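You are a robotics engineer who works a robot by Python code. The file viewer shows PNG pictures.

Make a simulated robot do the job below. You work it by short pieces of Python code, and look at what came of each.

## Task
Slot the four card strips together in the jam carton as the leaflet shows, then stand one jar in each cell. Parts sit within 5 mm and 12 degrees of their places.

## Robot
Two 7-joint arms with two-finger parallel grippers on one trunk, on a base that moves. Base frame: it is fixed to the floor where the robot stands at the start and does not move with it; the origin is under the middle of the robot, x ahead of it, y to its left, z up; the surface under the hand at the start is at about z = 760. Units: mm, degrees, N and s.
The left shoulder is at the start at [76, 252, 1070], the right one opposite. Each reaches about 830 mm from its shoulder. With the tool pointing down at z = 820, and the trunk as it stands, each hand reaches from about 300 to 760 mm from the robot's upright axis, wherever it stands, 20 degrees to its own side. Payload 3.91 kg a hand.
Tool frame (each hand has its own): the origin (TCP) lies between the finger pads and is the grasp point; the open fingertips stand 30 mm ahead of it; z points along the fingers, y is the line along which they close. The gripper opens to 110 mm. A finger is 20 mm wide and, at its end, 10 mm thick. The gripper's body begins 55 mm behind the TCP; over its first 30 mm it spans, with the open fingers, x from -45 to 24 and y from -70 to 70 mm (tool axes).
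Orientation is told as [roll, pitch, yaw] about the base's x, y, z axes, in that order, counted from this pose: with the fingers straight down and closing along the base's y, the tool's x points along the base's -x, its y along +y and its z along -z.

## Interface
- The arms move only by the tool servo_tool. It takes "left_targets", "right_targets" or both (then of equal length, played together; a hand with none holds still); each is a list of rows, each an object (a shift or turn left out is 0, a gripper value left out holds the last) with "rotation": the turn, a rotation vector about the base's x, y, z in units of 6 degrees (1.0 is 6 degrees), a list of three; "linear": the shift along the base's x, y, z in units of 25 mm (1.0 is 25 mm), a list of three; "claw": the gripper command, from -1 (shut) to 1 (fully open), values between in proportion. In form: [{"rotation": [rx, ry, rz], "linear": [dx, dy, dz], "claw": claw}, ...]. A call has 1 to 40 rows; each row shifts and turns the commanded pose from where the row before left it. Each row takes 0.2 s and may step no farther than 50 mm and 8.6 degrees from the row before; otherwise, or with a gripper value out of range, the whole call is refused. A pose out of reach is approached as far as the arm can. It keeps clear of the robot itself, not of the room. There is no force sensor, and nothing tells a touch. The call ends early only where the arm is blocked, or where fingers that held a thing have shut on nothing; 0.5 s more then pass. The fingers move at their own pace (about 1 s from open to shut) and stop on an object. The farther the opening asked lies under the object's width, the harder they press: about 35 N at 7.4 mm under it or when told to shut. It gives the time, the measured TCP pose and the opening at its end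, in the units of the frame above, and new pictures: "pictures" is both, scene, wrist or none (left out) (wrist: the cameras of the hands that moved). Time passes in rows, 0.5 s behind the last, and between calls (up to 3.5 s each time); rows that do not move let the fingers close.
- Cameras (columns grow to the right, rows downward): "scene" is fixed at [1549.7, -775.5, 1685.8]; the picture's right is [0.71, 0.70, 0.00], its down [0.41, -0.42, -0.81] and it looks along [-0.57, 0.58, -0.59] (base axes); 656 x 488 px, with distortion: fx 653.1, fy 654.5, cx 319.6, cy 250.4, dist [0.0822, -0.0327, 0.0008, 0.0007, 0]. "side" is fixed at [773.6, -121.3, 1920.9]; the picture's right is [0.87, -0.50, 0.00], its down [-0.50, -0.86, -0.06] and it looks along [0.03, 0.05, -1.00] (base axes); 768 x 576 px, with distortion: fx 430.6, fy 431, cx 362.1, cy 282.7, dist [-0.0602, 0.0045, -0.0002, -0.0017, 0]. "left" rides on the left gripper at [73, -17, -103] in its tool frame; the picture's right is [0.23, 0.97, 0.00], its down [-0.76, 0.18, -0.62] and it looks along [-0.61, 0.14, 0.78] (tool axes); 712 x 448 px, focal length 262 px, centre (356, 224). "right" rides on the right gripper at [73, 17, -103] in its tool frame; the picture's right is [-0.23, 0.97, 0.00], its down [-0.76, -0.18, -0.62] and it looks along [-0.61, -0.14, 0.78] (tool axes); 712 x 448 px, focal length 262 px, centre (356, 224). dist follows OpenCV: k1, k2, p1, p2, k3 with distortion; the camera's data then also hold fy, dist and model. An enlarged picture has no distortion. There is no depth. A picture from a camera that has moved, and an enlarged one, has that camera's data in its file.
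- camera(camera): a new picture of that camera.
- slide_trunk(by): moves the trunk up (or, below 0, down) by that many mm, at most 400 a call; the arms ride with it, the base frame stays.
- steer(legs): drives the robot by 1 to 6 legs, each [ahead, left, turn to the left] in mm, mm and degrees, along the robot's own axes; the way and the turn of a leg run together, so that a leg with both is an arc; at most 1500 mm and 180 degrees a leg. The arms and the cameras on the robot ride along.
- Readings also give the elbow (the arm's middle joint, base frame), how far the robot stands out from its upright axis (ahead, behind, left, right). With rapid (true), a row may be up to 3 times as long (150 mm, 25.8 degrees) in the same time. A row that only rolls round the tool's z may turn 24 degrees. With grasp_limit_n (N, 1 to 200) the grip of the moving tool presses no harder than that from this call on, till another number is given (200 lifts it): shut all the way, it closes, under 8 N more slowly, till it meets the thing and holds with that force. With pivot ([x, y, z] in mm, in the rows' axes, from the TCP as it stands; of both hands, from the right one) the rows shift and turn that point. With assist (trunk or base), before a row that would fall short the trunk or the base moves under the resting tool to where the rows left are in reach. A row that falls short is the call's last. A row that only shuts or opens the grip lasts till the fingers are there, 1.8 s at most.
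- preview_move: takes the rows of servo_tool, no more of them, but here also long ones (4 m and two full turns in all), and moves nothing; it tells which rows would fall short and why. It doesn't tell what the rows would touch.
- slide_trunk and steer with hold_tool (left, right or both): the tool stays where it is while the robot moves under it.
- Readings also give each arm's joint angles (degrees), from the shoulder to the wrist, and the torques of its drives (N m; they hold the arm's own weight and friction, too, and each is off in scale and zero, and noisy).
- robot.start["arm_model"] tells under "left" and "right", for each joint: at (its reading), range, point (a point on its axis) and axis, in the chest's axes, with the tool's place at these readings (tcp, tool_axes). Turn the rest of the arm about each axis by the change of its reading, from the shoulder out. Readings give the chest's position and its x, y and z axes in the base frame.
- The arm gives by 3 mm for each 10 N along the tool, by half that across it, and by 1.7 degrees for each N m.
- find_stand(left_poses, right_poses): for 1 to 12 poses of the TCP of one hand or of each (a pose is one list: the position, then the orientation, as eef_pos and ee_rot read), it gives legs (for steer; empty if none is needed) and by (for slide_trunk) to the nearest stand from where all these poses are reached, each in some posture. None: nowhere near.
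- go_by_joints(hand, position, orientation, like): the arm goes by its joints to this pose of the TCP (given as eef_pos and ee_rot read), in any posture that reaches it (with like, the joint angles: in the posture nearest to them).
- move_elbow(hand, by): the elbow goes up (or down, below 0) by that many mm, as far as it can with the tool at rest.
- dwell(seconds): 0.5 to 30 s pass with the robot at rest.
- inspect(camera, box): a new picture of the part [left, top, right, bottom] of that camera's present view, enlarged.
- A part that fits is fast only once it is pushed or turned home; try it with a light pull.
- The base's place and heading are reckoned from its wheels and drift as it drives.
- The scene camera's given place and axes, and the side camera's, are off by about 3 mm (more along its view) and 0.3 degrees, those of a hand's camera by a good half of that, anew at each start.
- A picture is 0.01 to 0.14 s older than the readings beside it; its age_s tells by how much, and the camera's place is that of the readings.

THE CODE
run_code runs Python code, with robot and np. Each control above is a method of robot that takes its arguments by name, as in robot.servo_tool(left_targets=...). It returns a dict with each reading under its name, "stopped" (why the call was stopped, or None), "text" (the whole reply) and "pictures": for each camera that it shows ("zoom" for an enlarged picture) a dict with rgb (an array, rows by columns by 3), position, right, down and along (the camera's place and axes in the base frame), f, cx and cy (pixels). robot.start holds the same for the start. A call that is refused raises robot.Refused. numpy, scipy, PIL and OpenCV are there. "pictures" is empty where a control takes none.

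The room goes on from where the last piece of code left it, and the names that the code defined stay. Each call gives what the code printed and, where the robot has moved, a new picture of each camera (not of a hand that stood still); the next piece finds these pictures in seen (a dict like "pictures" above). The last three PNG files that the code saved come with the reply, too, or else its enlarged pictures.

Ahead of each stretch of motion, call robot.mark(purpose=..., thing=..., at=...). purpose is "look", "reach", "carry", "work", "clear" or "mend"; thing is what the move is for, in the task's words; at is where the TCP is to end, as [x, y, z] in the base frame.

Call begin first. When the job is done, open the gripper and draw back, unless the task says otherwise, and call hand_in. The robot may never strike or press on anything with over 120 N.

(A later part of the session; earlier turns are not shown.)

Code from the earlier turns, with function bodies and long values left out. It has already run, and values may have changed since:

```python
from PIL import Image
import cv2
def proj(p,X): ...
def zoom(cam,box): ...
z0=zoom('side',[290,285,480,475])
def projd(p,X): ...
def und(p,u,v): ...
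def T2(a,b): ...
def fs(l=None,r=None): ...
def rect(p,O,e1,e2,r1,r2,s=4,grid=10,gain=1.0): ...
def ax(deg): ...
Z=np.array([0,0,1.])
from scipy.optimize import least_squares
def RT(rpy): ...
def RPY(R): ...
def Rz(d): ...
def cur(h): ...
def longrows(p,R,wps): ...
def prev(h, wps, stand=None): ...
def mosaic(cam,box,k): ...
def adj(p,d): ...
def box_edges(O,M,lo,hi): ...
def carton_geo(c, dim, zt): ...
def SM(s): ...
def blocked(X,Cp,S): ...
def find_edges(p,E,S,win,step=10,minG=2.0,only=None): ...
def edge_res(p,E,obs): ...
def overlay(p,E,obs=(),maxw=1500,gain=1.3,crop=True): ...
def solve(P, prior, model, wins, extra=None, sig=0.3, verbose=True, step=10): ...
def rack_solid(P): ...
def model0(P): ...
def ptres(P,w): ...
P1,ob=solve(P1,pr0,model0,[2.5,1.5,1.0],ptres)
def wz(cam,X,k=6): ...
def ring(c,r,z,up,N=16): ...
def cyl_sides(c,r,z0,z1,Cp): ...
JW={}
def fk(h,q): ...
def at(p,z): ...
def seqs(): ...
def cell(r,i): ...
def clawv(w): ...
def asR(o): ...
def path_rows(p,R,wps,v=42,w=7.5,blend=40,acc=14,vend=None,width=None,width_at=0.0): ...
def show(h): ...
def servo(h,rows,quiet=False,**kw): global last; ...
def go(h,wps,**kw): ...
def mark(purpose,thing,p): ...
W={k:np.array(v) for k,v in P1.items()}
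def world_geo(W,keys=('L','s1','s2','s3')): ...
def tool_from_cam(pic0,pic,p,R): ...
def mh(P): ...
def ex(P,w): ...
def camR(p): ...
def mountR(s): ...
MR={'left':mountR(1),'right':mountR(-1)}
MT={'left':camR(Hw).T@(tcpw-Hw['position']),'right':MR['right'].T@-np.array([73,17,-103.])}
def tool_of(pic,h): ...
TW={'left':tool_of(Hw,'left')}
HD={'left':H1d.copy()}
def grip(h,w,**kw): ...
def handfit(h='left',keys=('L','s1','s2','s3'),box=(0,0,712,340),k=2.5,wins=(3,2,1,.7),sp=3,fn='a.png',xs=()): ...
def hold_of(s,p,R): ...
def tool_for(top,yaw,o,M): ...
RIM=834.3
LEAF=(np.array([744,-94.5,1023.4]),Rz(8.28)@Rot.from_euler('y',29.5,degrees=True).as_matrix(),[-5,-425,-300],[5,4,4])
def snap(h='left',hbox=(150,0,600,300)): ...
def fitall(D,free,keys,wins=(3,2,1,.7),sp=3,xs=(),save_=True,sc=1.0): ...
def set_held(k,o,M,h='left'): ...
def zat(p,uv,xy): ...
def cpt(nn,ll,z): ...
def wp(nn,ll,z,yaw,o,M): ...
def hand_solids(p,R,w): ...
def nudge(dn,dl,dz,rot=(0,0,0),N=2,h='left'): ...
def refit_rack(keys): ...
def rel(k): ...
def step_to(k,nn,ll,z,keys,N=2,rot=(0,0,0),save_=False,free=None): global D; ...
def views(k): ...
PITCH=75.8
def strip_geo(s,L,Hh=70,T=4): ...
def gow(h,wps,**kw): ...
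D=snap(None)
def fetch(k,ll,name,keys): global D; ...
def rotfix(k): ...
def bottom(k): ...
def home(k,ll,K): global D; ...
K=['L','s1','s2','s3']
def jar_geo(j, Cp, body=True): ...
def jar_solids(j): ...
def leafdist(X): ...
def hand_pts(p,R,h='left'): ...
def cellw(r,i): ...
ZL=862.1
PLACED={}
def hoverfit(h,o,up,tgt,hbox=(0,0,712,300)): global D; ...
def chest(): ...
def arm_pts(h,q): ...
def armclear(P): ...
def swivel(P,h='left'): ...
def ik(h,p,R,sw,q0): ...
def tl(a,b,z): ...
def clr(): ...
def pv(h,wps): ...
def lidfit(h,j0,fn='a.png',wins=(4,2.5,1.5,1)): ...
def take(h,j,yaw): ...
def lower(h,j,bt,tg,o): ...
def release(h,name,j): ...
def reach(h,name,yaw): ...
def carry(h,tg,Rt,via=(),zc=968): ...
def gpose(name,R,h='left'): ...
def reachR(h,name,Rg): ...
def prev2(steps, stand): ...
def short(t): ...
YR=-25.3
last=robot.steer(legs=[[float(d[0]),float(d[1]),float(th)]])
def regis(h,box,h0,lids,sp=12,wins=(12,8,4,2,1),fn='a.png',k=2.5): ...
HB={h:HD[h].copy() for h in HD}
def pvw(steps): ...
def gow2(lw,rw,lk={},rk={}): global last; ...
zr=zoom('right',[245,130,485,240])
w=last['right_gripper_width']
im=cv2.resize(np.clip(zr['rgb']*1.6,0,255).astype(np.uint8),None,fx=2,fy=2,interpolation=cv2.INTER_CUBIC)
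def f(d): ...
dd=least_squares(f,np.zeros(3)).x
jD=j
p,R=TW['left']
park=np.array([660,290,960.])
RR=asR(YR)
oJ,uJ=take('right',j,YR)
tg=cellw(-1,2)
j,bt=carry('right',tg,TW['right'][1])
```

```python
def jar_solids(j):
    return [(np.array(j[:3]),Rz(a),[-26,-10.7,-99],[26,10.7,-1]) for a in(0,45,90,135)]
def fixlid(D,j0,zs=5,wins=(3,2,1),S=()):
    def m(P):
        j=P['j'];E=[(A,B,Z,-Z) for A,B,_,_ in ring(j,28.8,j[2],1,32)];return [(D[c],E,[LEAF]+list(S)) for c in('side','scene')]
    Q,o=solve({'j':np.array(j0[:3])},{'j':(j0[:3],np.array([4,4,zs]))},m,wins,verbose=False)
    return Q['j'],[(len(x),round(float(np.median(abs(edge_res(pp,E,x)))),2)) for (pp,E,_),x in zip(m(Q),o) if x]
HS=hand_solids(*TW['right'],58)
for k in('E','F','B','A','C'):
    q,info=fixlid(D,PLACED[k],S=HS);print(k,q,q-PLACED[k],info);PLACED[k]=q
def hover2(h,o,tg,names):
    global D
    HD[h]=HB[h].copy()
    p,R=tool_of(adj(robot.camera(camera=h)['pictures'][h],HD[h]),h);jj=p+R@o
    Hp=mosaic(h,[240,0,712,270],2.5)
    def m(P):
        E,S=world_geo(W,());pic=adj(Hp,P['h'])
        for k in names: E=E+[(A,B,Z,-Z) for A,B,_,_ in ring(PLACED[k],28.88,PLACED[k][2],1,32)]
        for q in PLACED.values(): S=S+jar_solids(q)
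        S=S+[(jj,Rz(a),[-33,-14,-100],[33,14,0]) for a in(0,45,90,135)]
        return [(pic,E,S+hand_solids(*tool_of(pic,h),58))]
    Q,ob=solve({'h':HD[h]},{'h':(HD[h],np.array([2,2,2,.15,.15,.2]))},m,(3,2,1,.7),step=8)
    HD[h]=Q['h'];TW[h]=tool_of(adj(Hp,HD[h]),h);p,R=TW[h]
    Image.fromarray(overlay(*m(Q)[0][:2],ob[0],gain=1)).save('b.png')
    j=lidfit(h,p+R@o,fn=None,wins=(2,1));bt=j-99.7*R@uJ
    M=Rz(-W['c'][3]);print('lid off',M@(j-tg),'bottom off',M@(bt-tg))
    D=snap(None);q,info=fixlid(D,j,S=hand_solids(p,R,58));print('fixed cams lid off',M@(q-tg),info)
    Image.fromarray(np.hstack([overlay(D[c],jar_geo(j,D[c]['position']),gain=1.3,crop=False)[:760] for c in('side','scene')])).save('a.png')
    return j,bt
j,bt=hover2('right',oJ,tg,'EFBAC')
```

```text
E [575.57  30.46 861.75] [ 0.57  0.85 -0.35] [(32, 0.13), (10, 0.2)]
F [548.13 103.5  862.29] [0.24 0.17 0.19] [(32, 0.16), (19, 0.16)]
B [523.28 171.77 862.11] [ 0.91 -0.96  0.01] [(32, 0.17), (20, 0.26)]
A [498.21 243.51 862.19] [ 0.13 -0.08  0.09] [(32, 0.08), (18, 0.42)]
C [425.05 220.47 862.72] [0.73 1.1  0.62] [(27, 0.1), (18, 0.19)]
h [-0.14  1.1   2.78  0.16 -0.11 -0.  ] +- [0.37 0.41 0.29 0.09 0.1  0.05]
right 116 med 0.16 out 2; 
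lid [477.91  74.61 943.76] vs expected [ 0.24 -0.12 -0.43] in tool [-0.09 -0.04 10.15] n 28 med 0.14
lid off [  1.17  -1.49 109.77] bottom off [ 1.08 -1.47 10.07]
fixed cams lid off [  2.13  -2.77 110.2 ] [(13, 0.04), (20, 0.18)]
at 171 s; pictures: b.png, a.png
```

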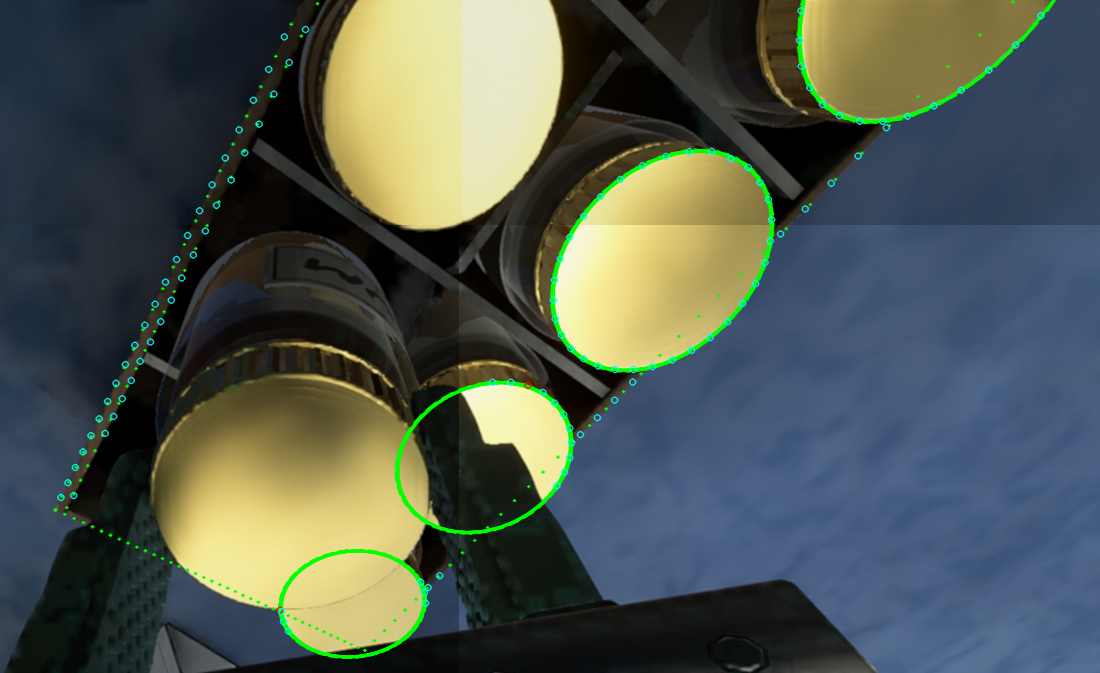

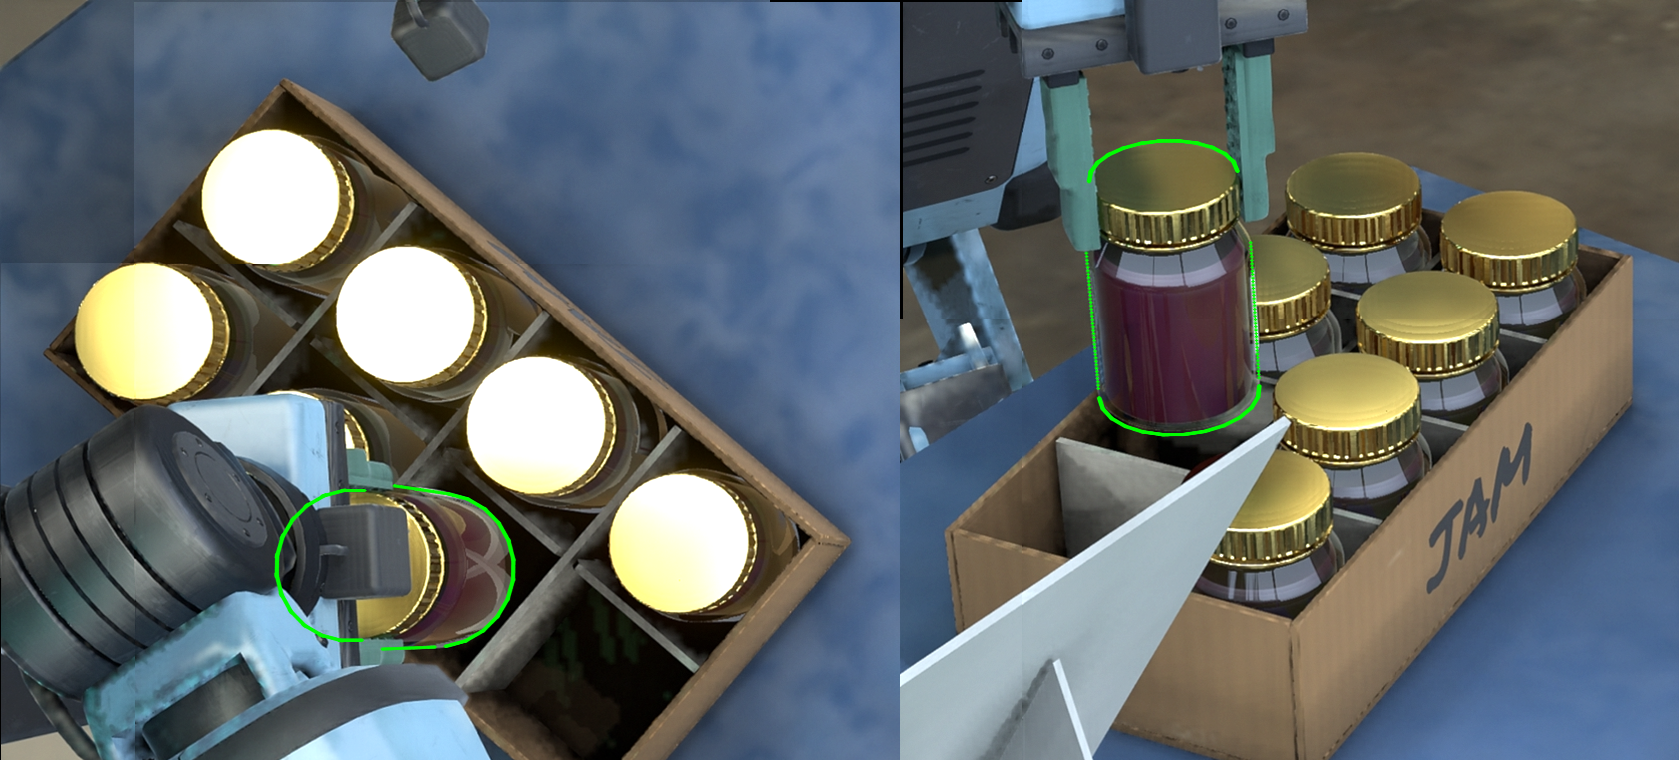

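```python
HB['right']=np.array([-0.3,2.5,1.2,0.08,-0.08,0.])
def lower2(h,j,bt,tg,o,names):
    p,R=TW[h];d=tg-(j+2*bt)/3;d[2]=0
    wps=[(p+d-[0,0,3],R),(p+d+[0,0,860.4-j[2]],R)];assert pv(h,wps)
    gow(h,wps,v=20,acc=4,vend=3.5,blend=2)
    return hover2(h,o,tg,names)
p,R=TW['right'];oJ=R.T@(j-p)
j,bt=lower2('right',j,bt,tg,oJ,'EFBAC')
release('right','G',j)
j=reach('right','H',YR)
```

```text
every row is in reach
t 173.0 stop None | [475.1, 71.6, 871.7] [0.0, 0.0, -25.4] w 57.3 elbow [474.1, -237.2, 1099.7] 
  q [127.3, -3.6, -95.4, 109.5, -86.5, 82.7, -59.6] tq [16.48, 0.95, 5.06, -2.45, -0.04, -0.19, -0.19] base [152.8, 78.3, -17.8] chest [203.0, 60.1, 1080.9]
  world [475.84  73.43 874.62] [  0.2    0.14 -25.43] err [-0.46 -2.24  4.08]
h [ 0.76  2.86  0.34  0.09 -0.13  0.13] +- [0.25 0.28 0.15 0.11 0.08 0.04]
right 80 med 0.06 out 3; 
lid [477.02  75.2  862.34] vs expected [0.07 0.03 0.23] in tool [-0.14  0.02  9.92] n 28 med 0.05
lid off [ 0.54 -0.63 28.35] bottom off [  0.58  -0.51 -71.35]
fixed cams lid off [ 1.14 -1.46 28.89] [(13, 0.04), (20, 0.24)]
t 177.4 stop None | [452.3, -348.3, 880.3] [0.0, 0.0, -25.4] w 80.2 elbow [194.2, -514.9, 1080.0] 
  q [126.2, 69.1, -95.1, 125.2, -89.1, 88.4, -116.3] tq [13.78, 0.13, 5.05, -1.3, -0.05, -0.12, -0.18] base [152.8, 78.3, -17.8] chest [203.2, 60.2, 1080.7]
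  world [ 453.07 -343.43  881.01] [  0.01   0.06 -25.32] err [-1.06  0.41 -1.49]
lid [ 452.97 -343.69  858.86] vs expected [-1.16  0.15  0.77] in tool [-0.04 -0.28 22.15] n 36 med 0.07
at 177 s; pictures: scene, right, side, a.png, b.png
```

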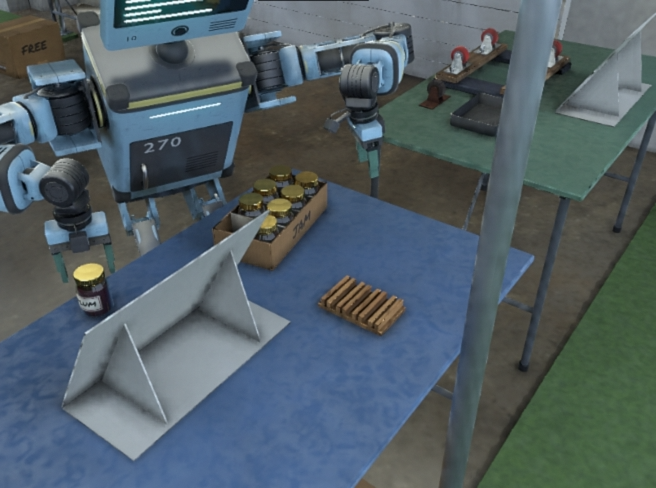

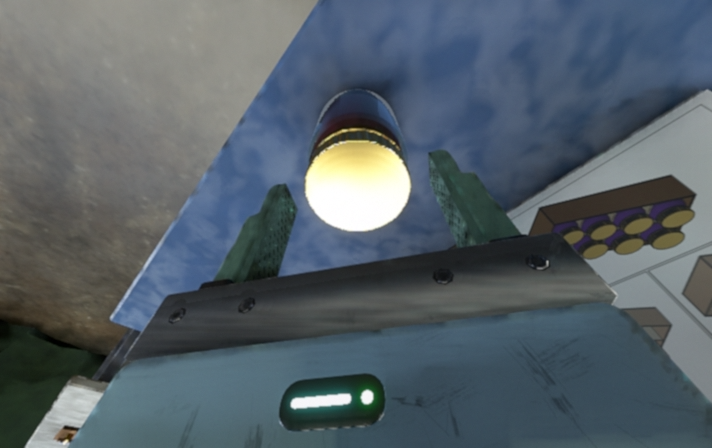

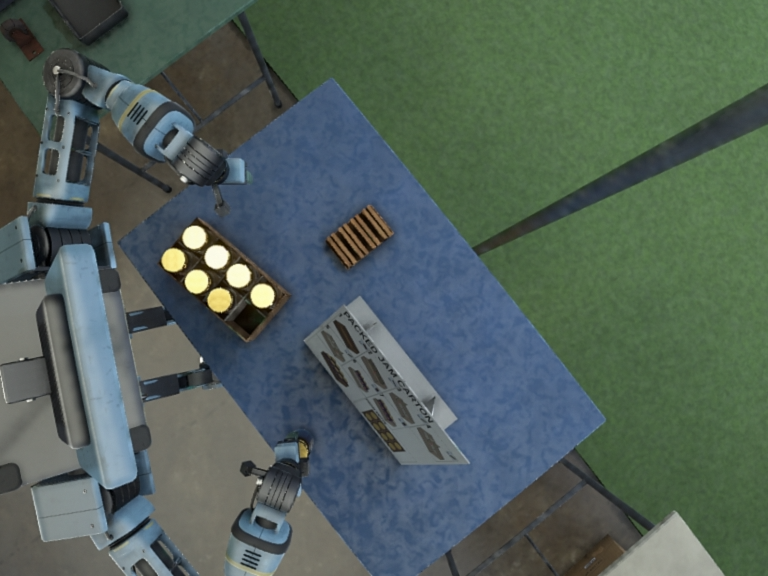

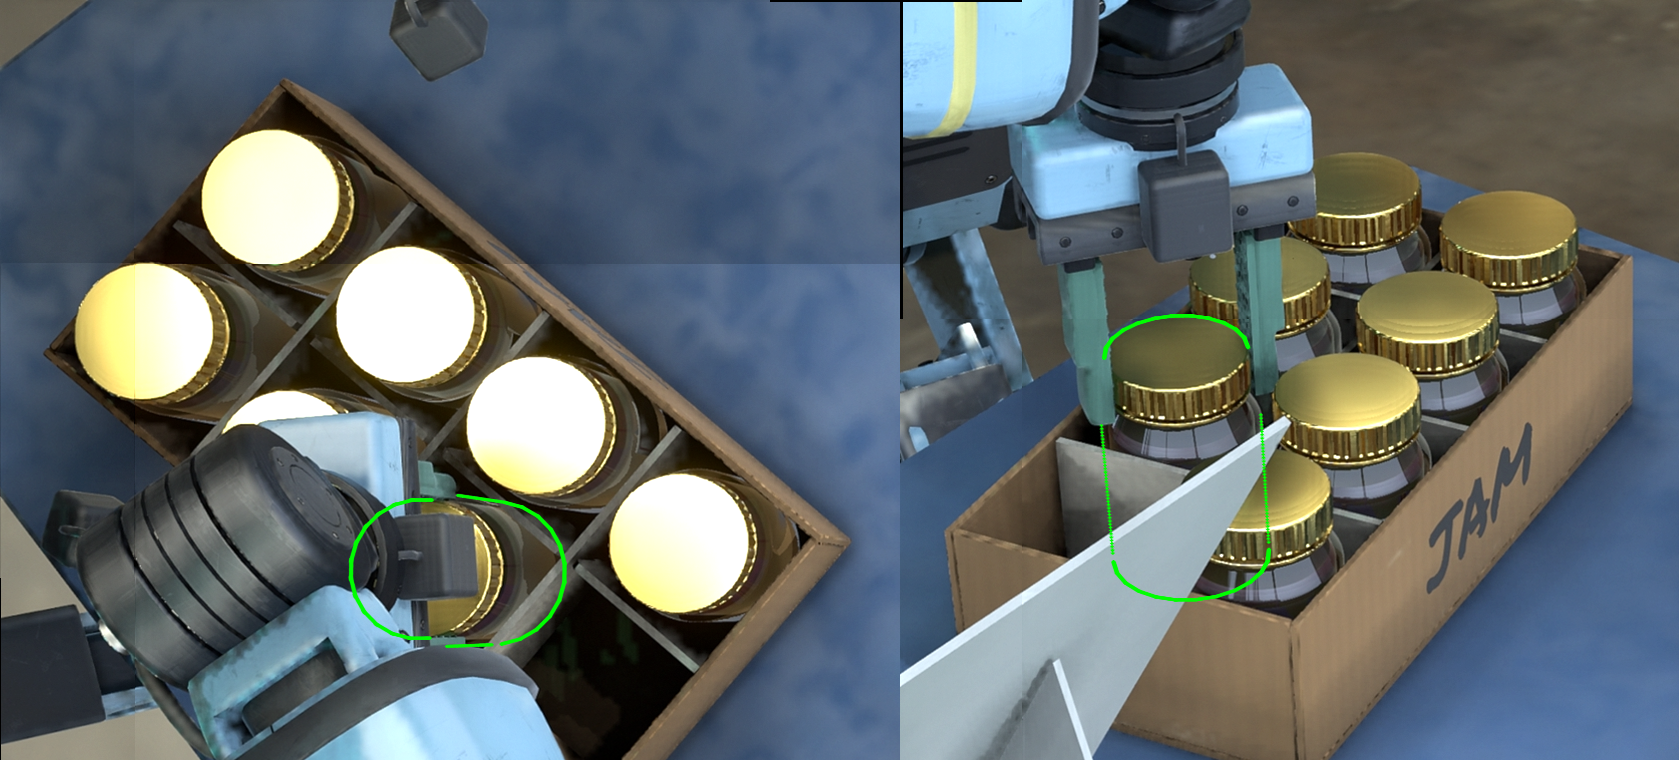

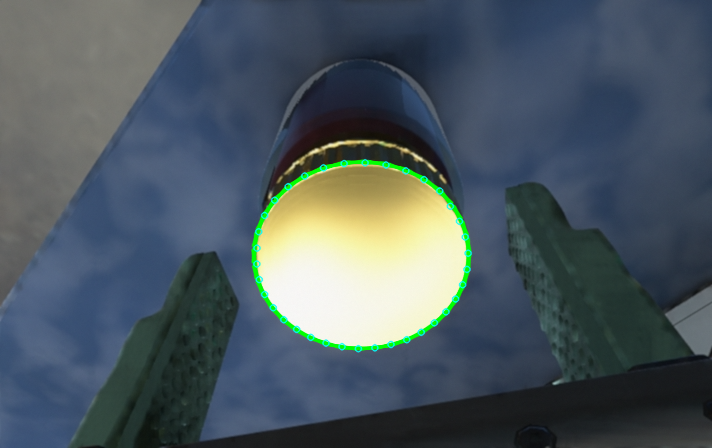

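```python
D=snap(None)
for k in('D','G'):
    q,info=fixlid(D,PLACED[k]);print(k,q,q-PLACED[k],info);PLACED[k]=q
oJ,uJ=take('right',j,YR)
tg=cellw(-1,3);p,R=TW['right'];ph=at(tg,RIM+99.7+10)-R@oJ
wps=[(at(p,966),R),(at(ph,968),R),(ph,R)];assert pv('right',wps)
mark('carry','jar',ph-[0,0,82])
gow('right',wps,v=38,blend=[45,10],acc=9,vend=6)
j,bt=hover2('right',oJ,tg,'EFBDG')
```

```text
D [450.52 143.57 862.35] [-0.61 -2.43  0.25] [(32, 0.14), (20, 0.31)]
G [477.4   74.9  862.07] [ 0.38 -0.3  -0.03] [(32, 0.14), (20, 0.35)]
t 178.2 stop None | [454.0, -348.9, 867.6] [0.0, 0.0, -25.4] w 80.2 elbow [192.7, -514.8, 1075.7] 
  q [124.8, 69.1, -95.6, 125.0, -90.6, 87.2, -116.3] tq [14.18, -0.74, 5.02, -1.5, -0.02, -0.13, -0.2] base [152.8, 78.3, -17.8] chest [203.3, 60.2, 1080.7]
  world [ 454.31 -345.    870.05] [  0.08   0.16 -25.37] err [ 1.34 -1.31  1.2 ]
t 179.3 stop None | [453.8, -348.5, 867.6] [-0.2, -0.3, -25.3] w 57.5 elbow [192.7, -514.8, 1075.7] 
  q [124.7, 69.1, -95.6, 125.4, -91.2, 87.1, -116.0] tq [14.13, -0.03, 5.07, -1.31, 0.01, -0.05, -0.18] base [152.8, 78.3, -17.8] chest [203.2, 60.2, 1080.7]
  world [ 453.47 -343.79  869.72] [ -0.15  -0.45 -25.32]
lid [ 452.57 -343.49  859.88] vs expected [-0.96  0.36  0.16] in tool [ 1.02 -0.09  9.83] n 28 med 0.07
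every row is in reach
t 183.1 stop None | [503.4, -1.2, 952.1] [-0.2, -0.3, -25.3] w 57.5 elbow [446.5, -304.4, 1150.6] 
  q [136.5, 9.0, -90.3, 111.9, -76.0, 86.8, -69.8] tq [19.76, 2.47, 6.46, -3.86, 0.12, -0.09, -0.15] base [152.8, 78.3, -17.8] chest [205.1, 59.2, 1079.6]
  world [504.75   2.65 952.79] [ -0.05  -0.38 -25.3 ] err [ 1.95 -1.23 -1.05]
h [-0.86  2.89  0.84  0.07  0.05  0.09] +- [0.36 0.42 0.25 0.11 0.1  0.06]
right 109 med 0.13 out 0; 
lid [503.29   3.43 942.3 ] vs expected [ 0.18 -0.   -0.17] in tool [ 0.85 -0.01 10.01] n 28 med 0.05
lid off [  1.06  -1.18 108.31] bottom off [ 0.88 -0.92  8.62]
fixed cams lid off [  1.83  -2.16 108.15] [(13, 0.06), (22, 0.29)]
at 183 s; pictures: scene, right, side, b.png, a.png
```

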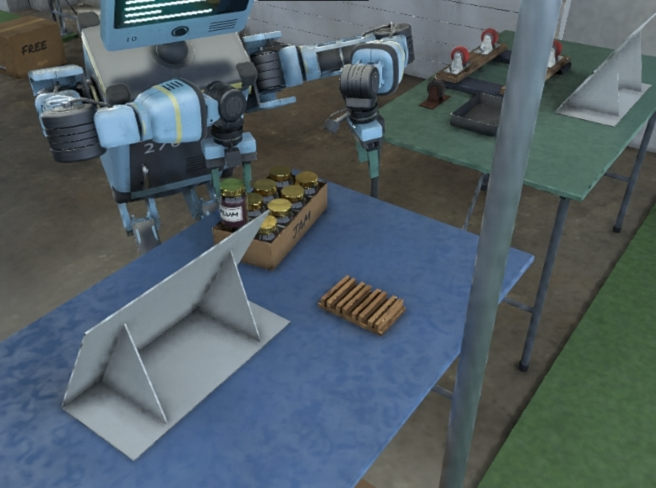

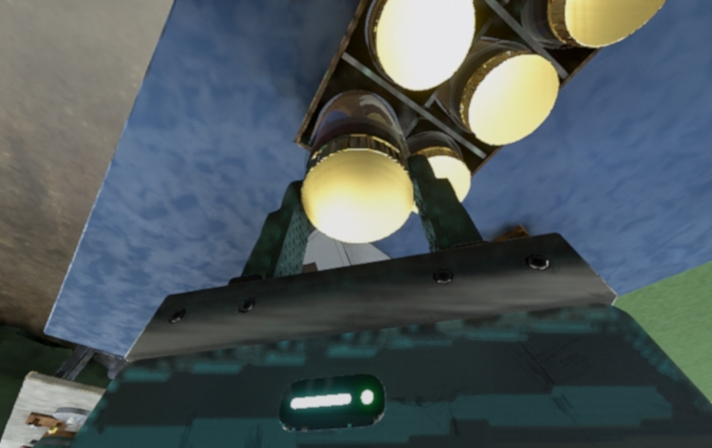

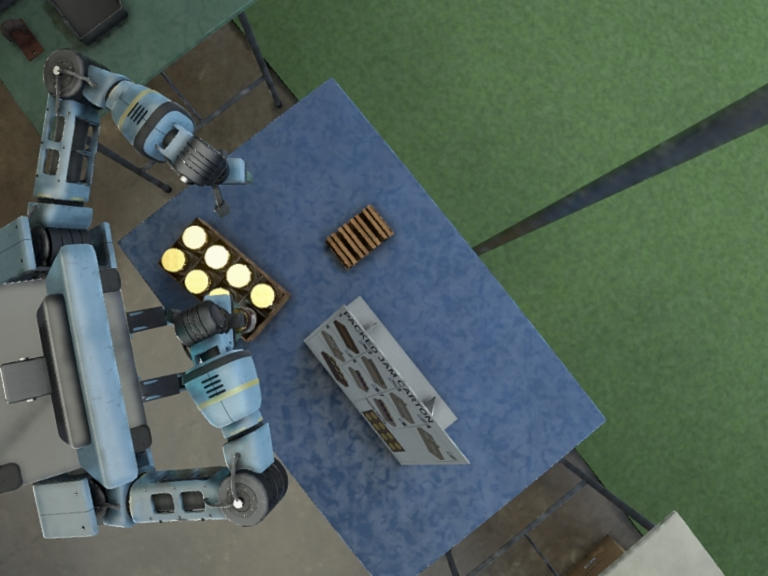

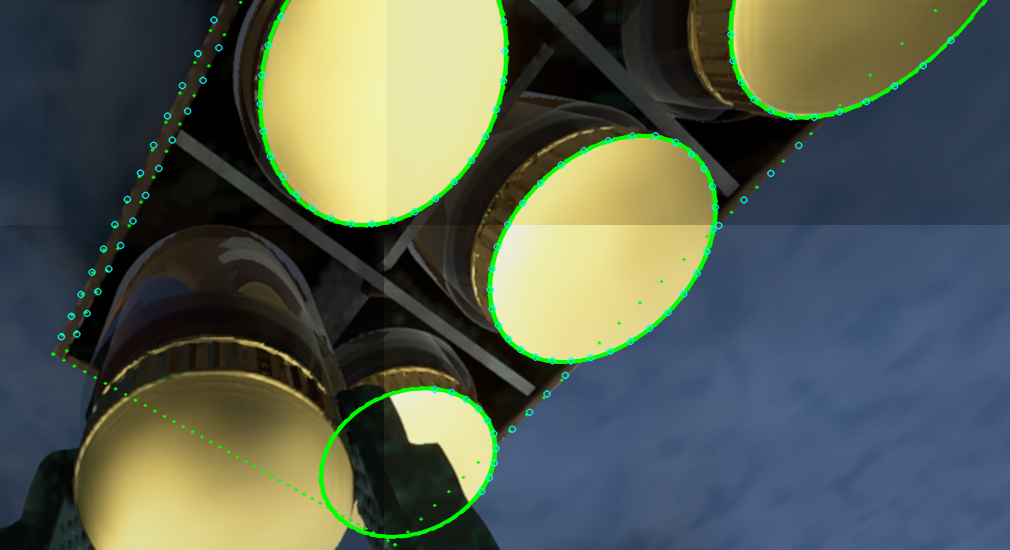

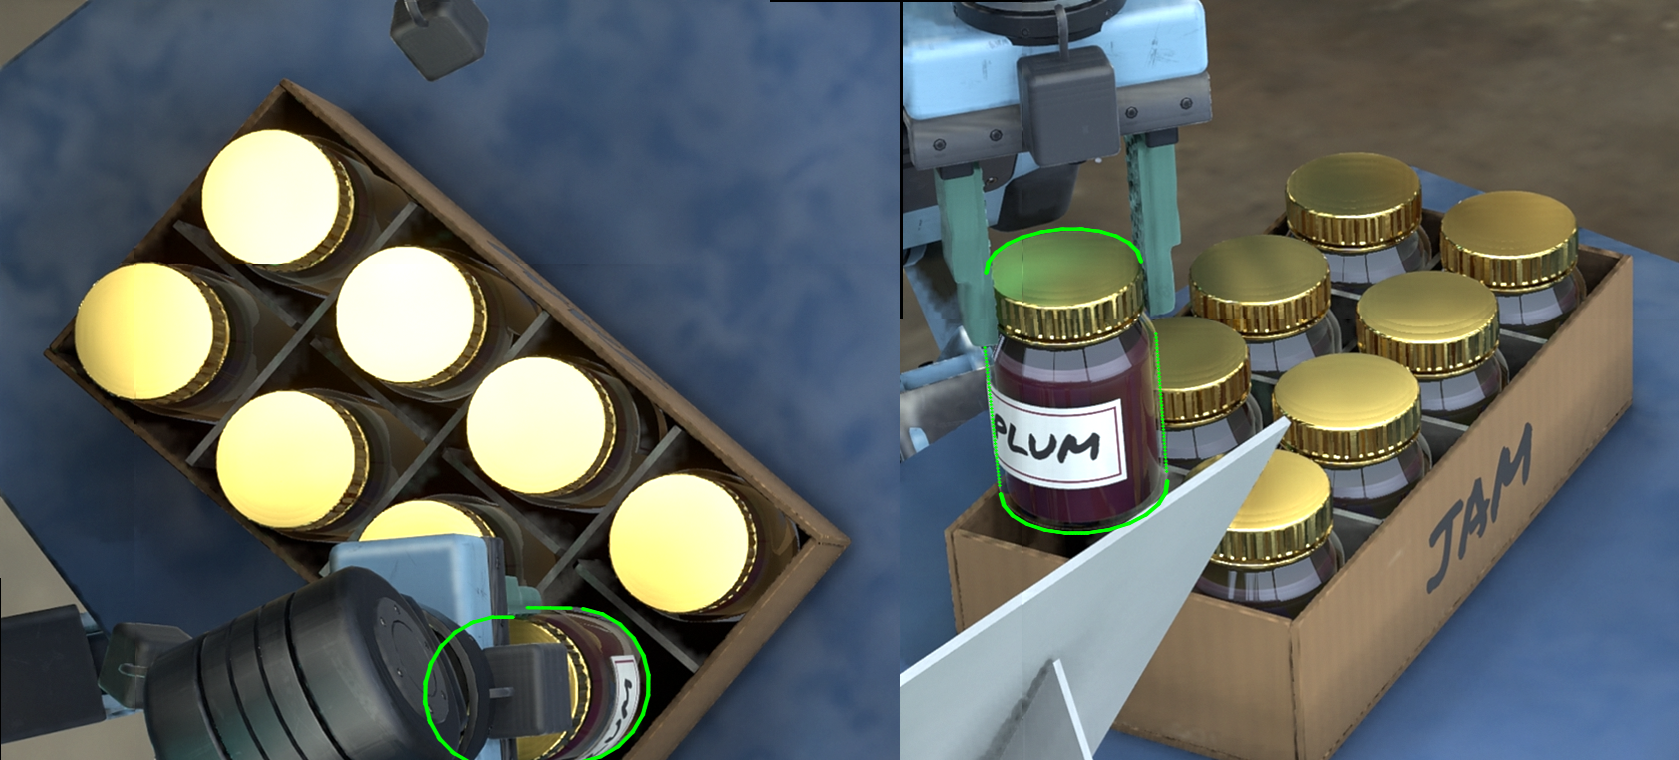

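```python
j,bt=lower2('right',j,bt,tg,oJ,'EFBDG')
release('right','H',j)
def ideal(q):
    r=Rz(-W['c'][3])@(q-W['c'][:3]);return r[:2]-[np.sign(r[0])*37.9,(np.floor(r[1]/PITCH)+.5)*PITCH]
D=snap(None)
for k in PLACED:
    if k in 'GH': print(k,ideal(PLACED[k]));continue
    q,info=fixlid(D,PLACED[k]);print(k,ideal(q),'dist %.1f z %.1f'%(np.linalg.norm(ideal(q)),q[2]),info)
c,cl=ax(W['c'][3])
Image.fromarray(rect(D['side'],at(W['c'],862.1),-cl,c,(-165,165),(-90,90),s=4.5,gain=1.2)).save('c.png')
```

```text
every row is in reach
t 185.3 stop None | [501.1, -0.7, 872.2] [-0.1, -0.4, -25.3] w 57.5 elbow [456.1, -300.5, 1110.2] 
  q [129.9, 8.0, -98.4, 113.6, -85.8, 80.5, -67.6] tq [17.19, 2.07, 4.94, -1.74, 0.14, 0.1, -0.14] base [152.8, 78.3, -17.8] chest [204.7, 59.2, 1080.1]
  world [501.66   3.94 872.91] [ -0.15  -0.35 -25.18] err [-1.15  0.19  2.5 ]
h [ 0.14  2.81  0.44  0.12 -0.02 -0.01] +- [0.2  0.26 0.14 0.11 0.07 0.06]
right 95 med 0.11 out 0; 
lid [501.95   4.2  862.69] vs expected [ 0.15  0.03 -0.01] in tool [0.89 0.   9.85] n 28 med 0.08
lid off [ 0.05 -0.01 28.71] bottom off [  0.07   0.18 -70.99]
fixed cams lid off [ 0.88 -0.84 28.84] [(11, 0.05), (22, 0.2)]
E [ 2.02 -0.7 ] dist 2.1 z 861.8 [(32, 0.13), (10, 0.16)]
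F [0.78 1.54] dist 1.7 z 862.2 [(32, 0.12), (19, 0.15)]
B [ 0.42 -1.68] dist 1.7 z 862.1 [(32, 0.15), (20, 0.32)]
A [ 0.99 -1.52] dist 1.8 z 862.2 [(32, 0.1), (18, 0.39)]
C [0.15 1.54] dist 1.6 z 862.7 [(32, 0.11), (18, 0.2)]
D [-1.85 -3.62] dist 4.1 z 862.0 [(32, 0.11), (17, 0.43)]
G [ 0.39 -1.62]
H [-0.35 -0.66]
at 186 s; pictures: scene, right, side, b.png, a.png, c.png
```

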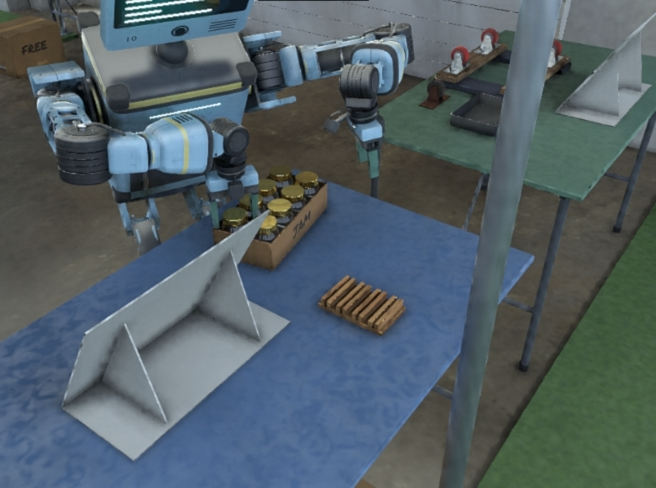

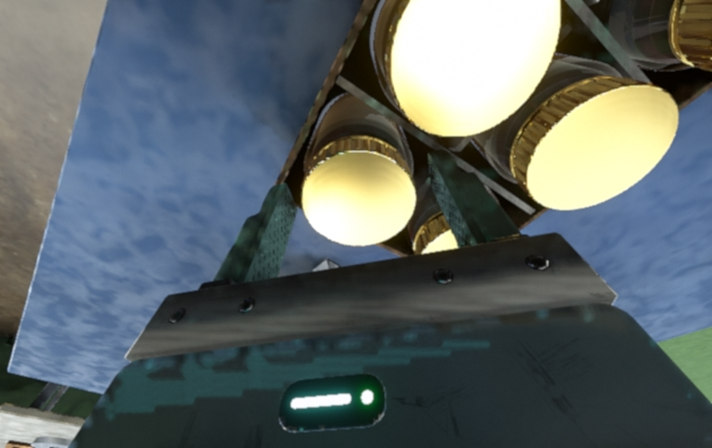

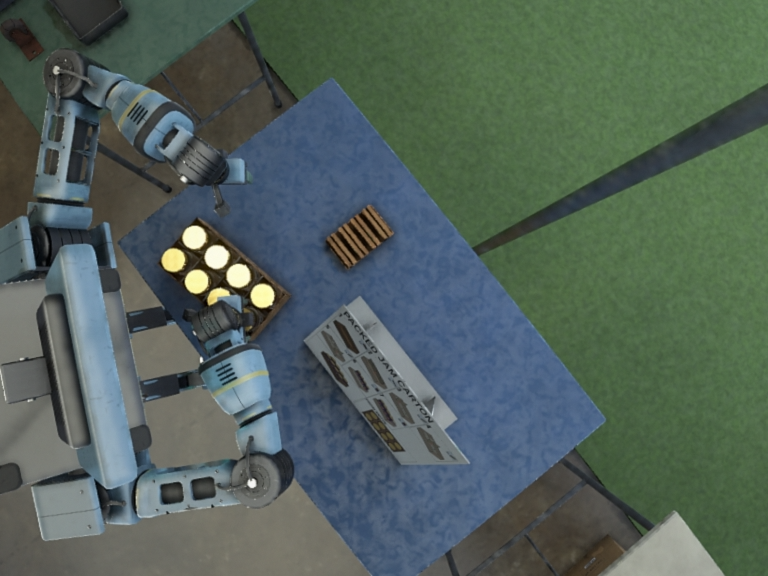

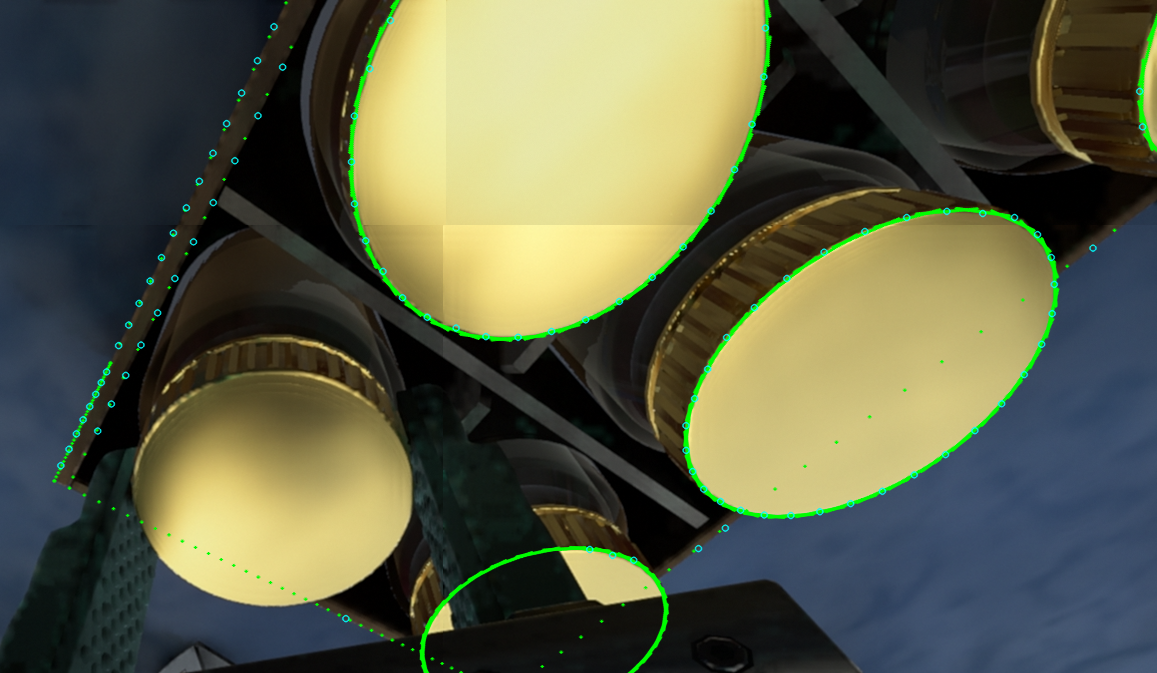

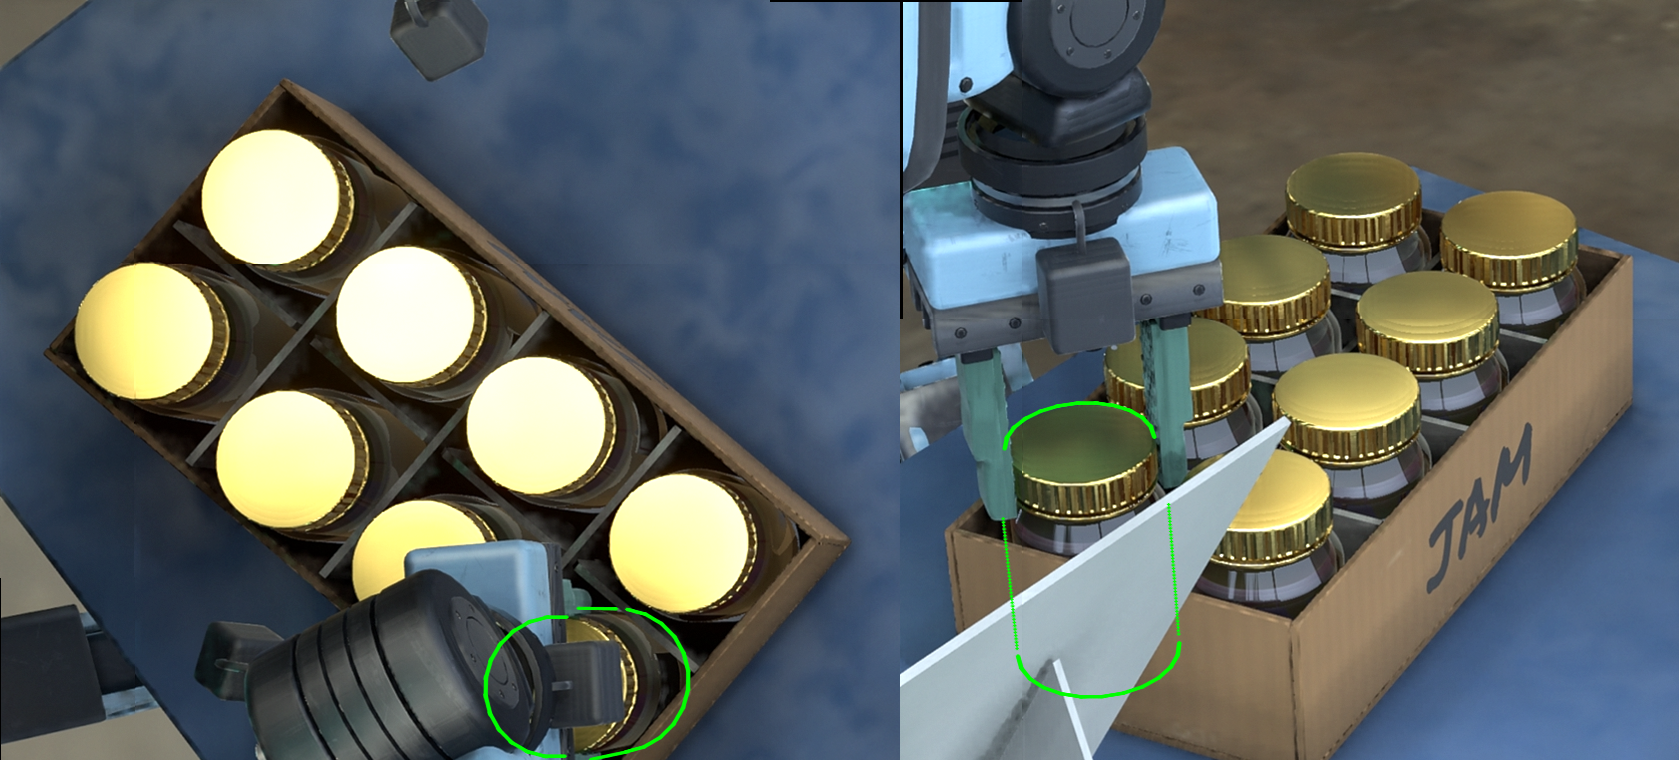

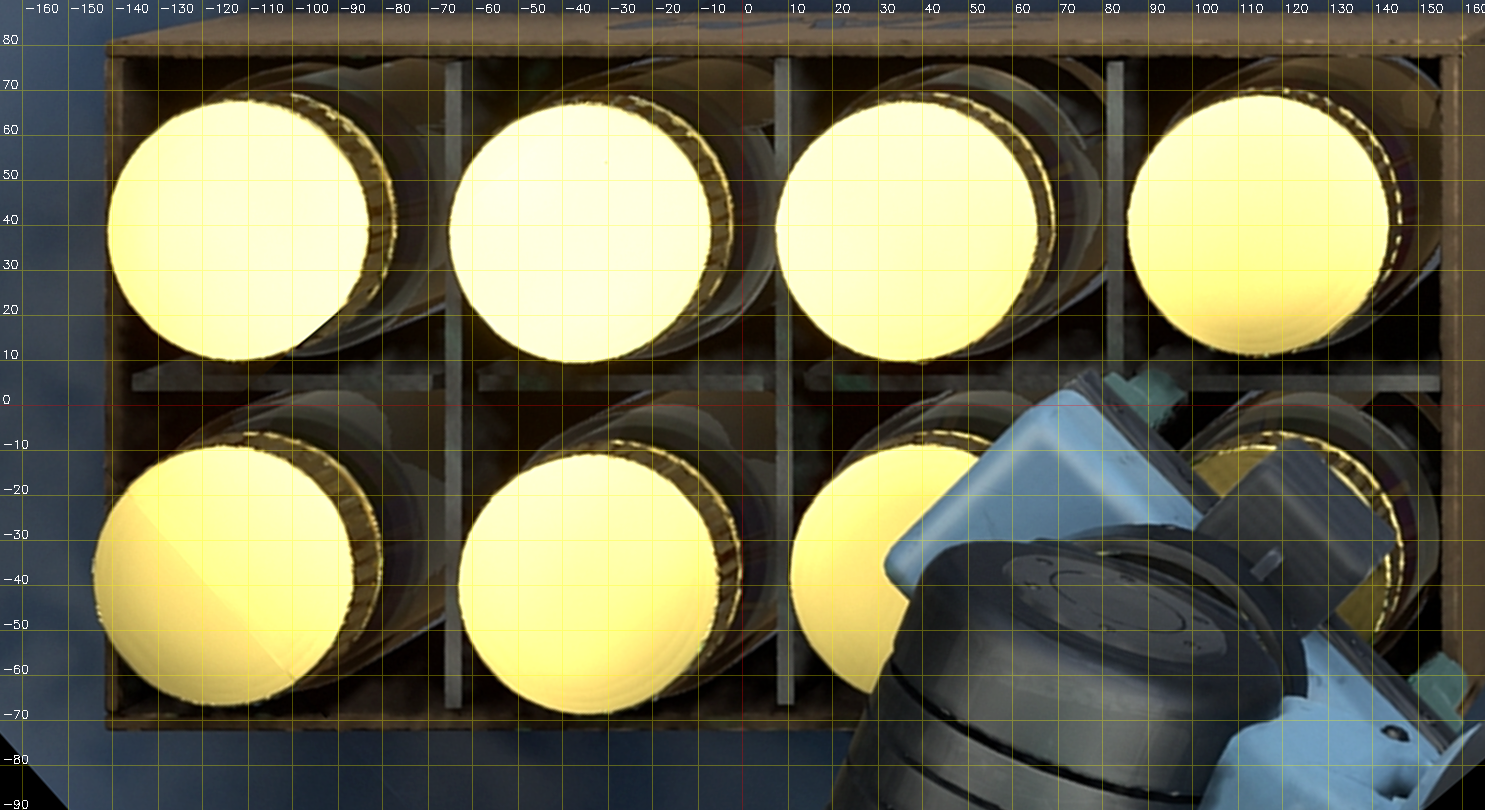

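```python
p,R=TW['right'];end=np.array([480,-220,1000.]);mark('clear','jar',end)
gow2([TW['left']],[(at(p,945),R),(end,R)],dict(width=110),dict(v=40,acc=10,blend=30,width=110,width_at=0.45))
D=snap(None);xs=[s for q in PLACED.values() for s in [(q,Rz(a),[-31,-13,-99],[31,13,0]) for a in(0,45,90,135)]]
fitall(D,[],K,wins=(1.5,1,.7),xs=xs,save_=False);print('carton moved',W['c']-P1['c'])
for k in PLACED:
    q,info=fixlid(D,PLACED[k]);print(k,ideal(q),'dist %.1f z %.1f'%(np.linalg.norm(ideal(q)),q[2]))
c,cl=ax(W['c'][3])
Image.fromarray(rect(D['side'],at(W['c'],832.3),-cl,c,(-165,165),(-90,90),s=4.5,gain=1.6)).save('a.png')
Image.fromarray(D['scene']['rgb']).save('b.png')
z1=zoom('side',[290,285,480,475]);Image.fromarray(cv2.addWeighted(z1['rgb'],.5,z0['rgb'],.5,0)).save('c.png')
```

```text
t 188.8 stop None | [658.4, 285.6, 960.0] [0.2, -7.8, 60.1] w 109.6 elbow [516.9, 541.7, 1127.8] 
  q [148.9, 68.9, -106.2, 122.9, -83.0, 97.7, -50.0] tq [8.87, -4.03, 11.28, -0.4, -0.21, 0.15, -0.07] base [152.8, 78.3, -17.8] chest [204.8, 59.2, 1079.9]
  world [659.1  290.06 958.57] [ 0.17 -7.99 60.32] err [-0.6   0.9   0.76]
t 188.8 stop None | [478.6, -224.4, 996.5] [-0.1, -0.2, -25.2] w 110.1 elbow [297.3, -472.8, 1144.0] 
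  q [139.7, 48.0, -87.9, 123.7, -71.6, 96.2, -95.4] tq [16.88, -1.99, 4.77, -4.43, -0.09, 0.04, -0.19] base [152.8, 78.3, -17.8] chest [204.8, 59.2, 1079.9]
  world [ 479.29 -220.07  997.97] [ -0.04  -0.29 -25.33] err [-0.71 -0.07 -2.03]
carton [499.4  124.74 833.98  19.71]
side 251 med 0.14 out 10; scene 117 med 0.05 out 0; 
carton moved [-0.33  0.33 -0.04  0.08]
E [ 1.93 -0.71] dist 2.1 z 861.7
F [0.76 1.49] dist 1.7 z 862.2
B [ 0.42 -1.7 ] dist 1.8 z 862.1
A [ 0.99 -1.52] dist 1.8 z 862.2
C [0.19 1.49] dist 1.5 z 862.8
D [-1.74 -3.78] dist 4.2 z 862.5
G [ 0.38 -1.64] dist 1.7 z 862.2
H [ 0.07 -1.23] dist 1.2 z 862.2
at 189 s; pictures: scene, right, left, side, a.png, b.png, c.png
```

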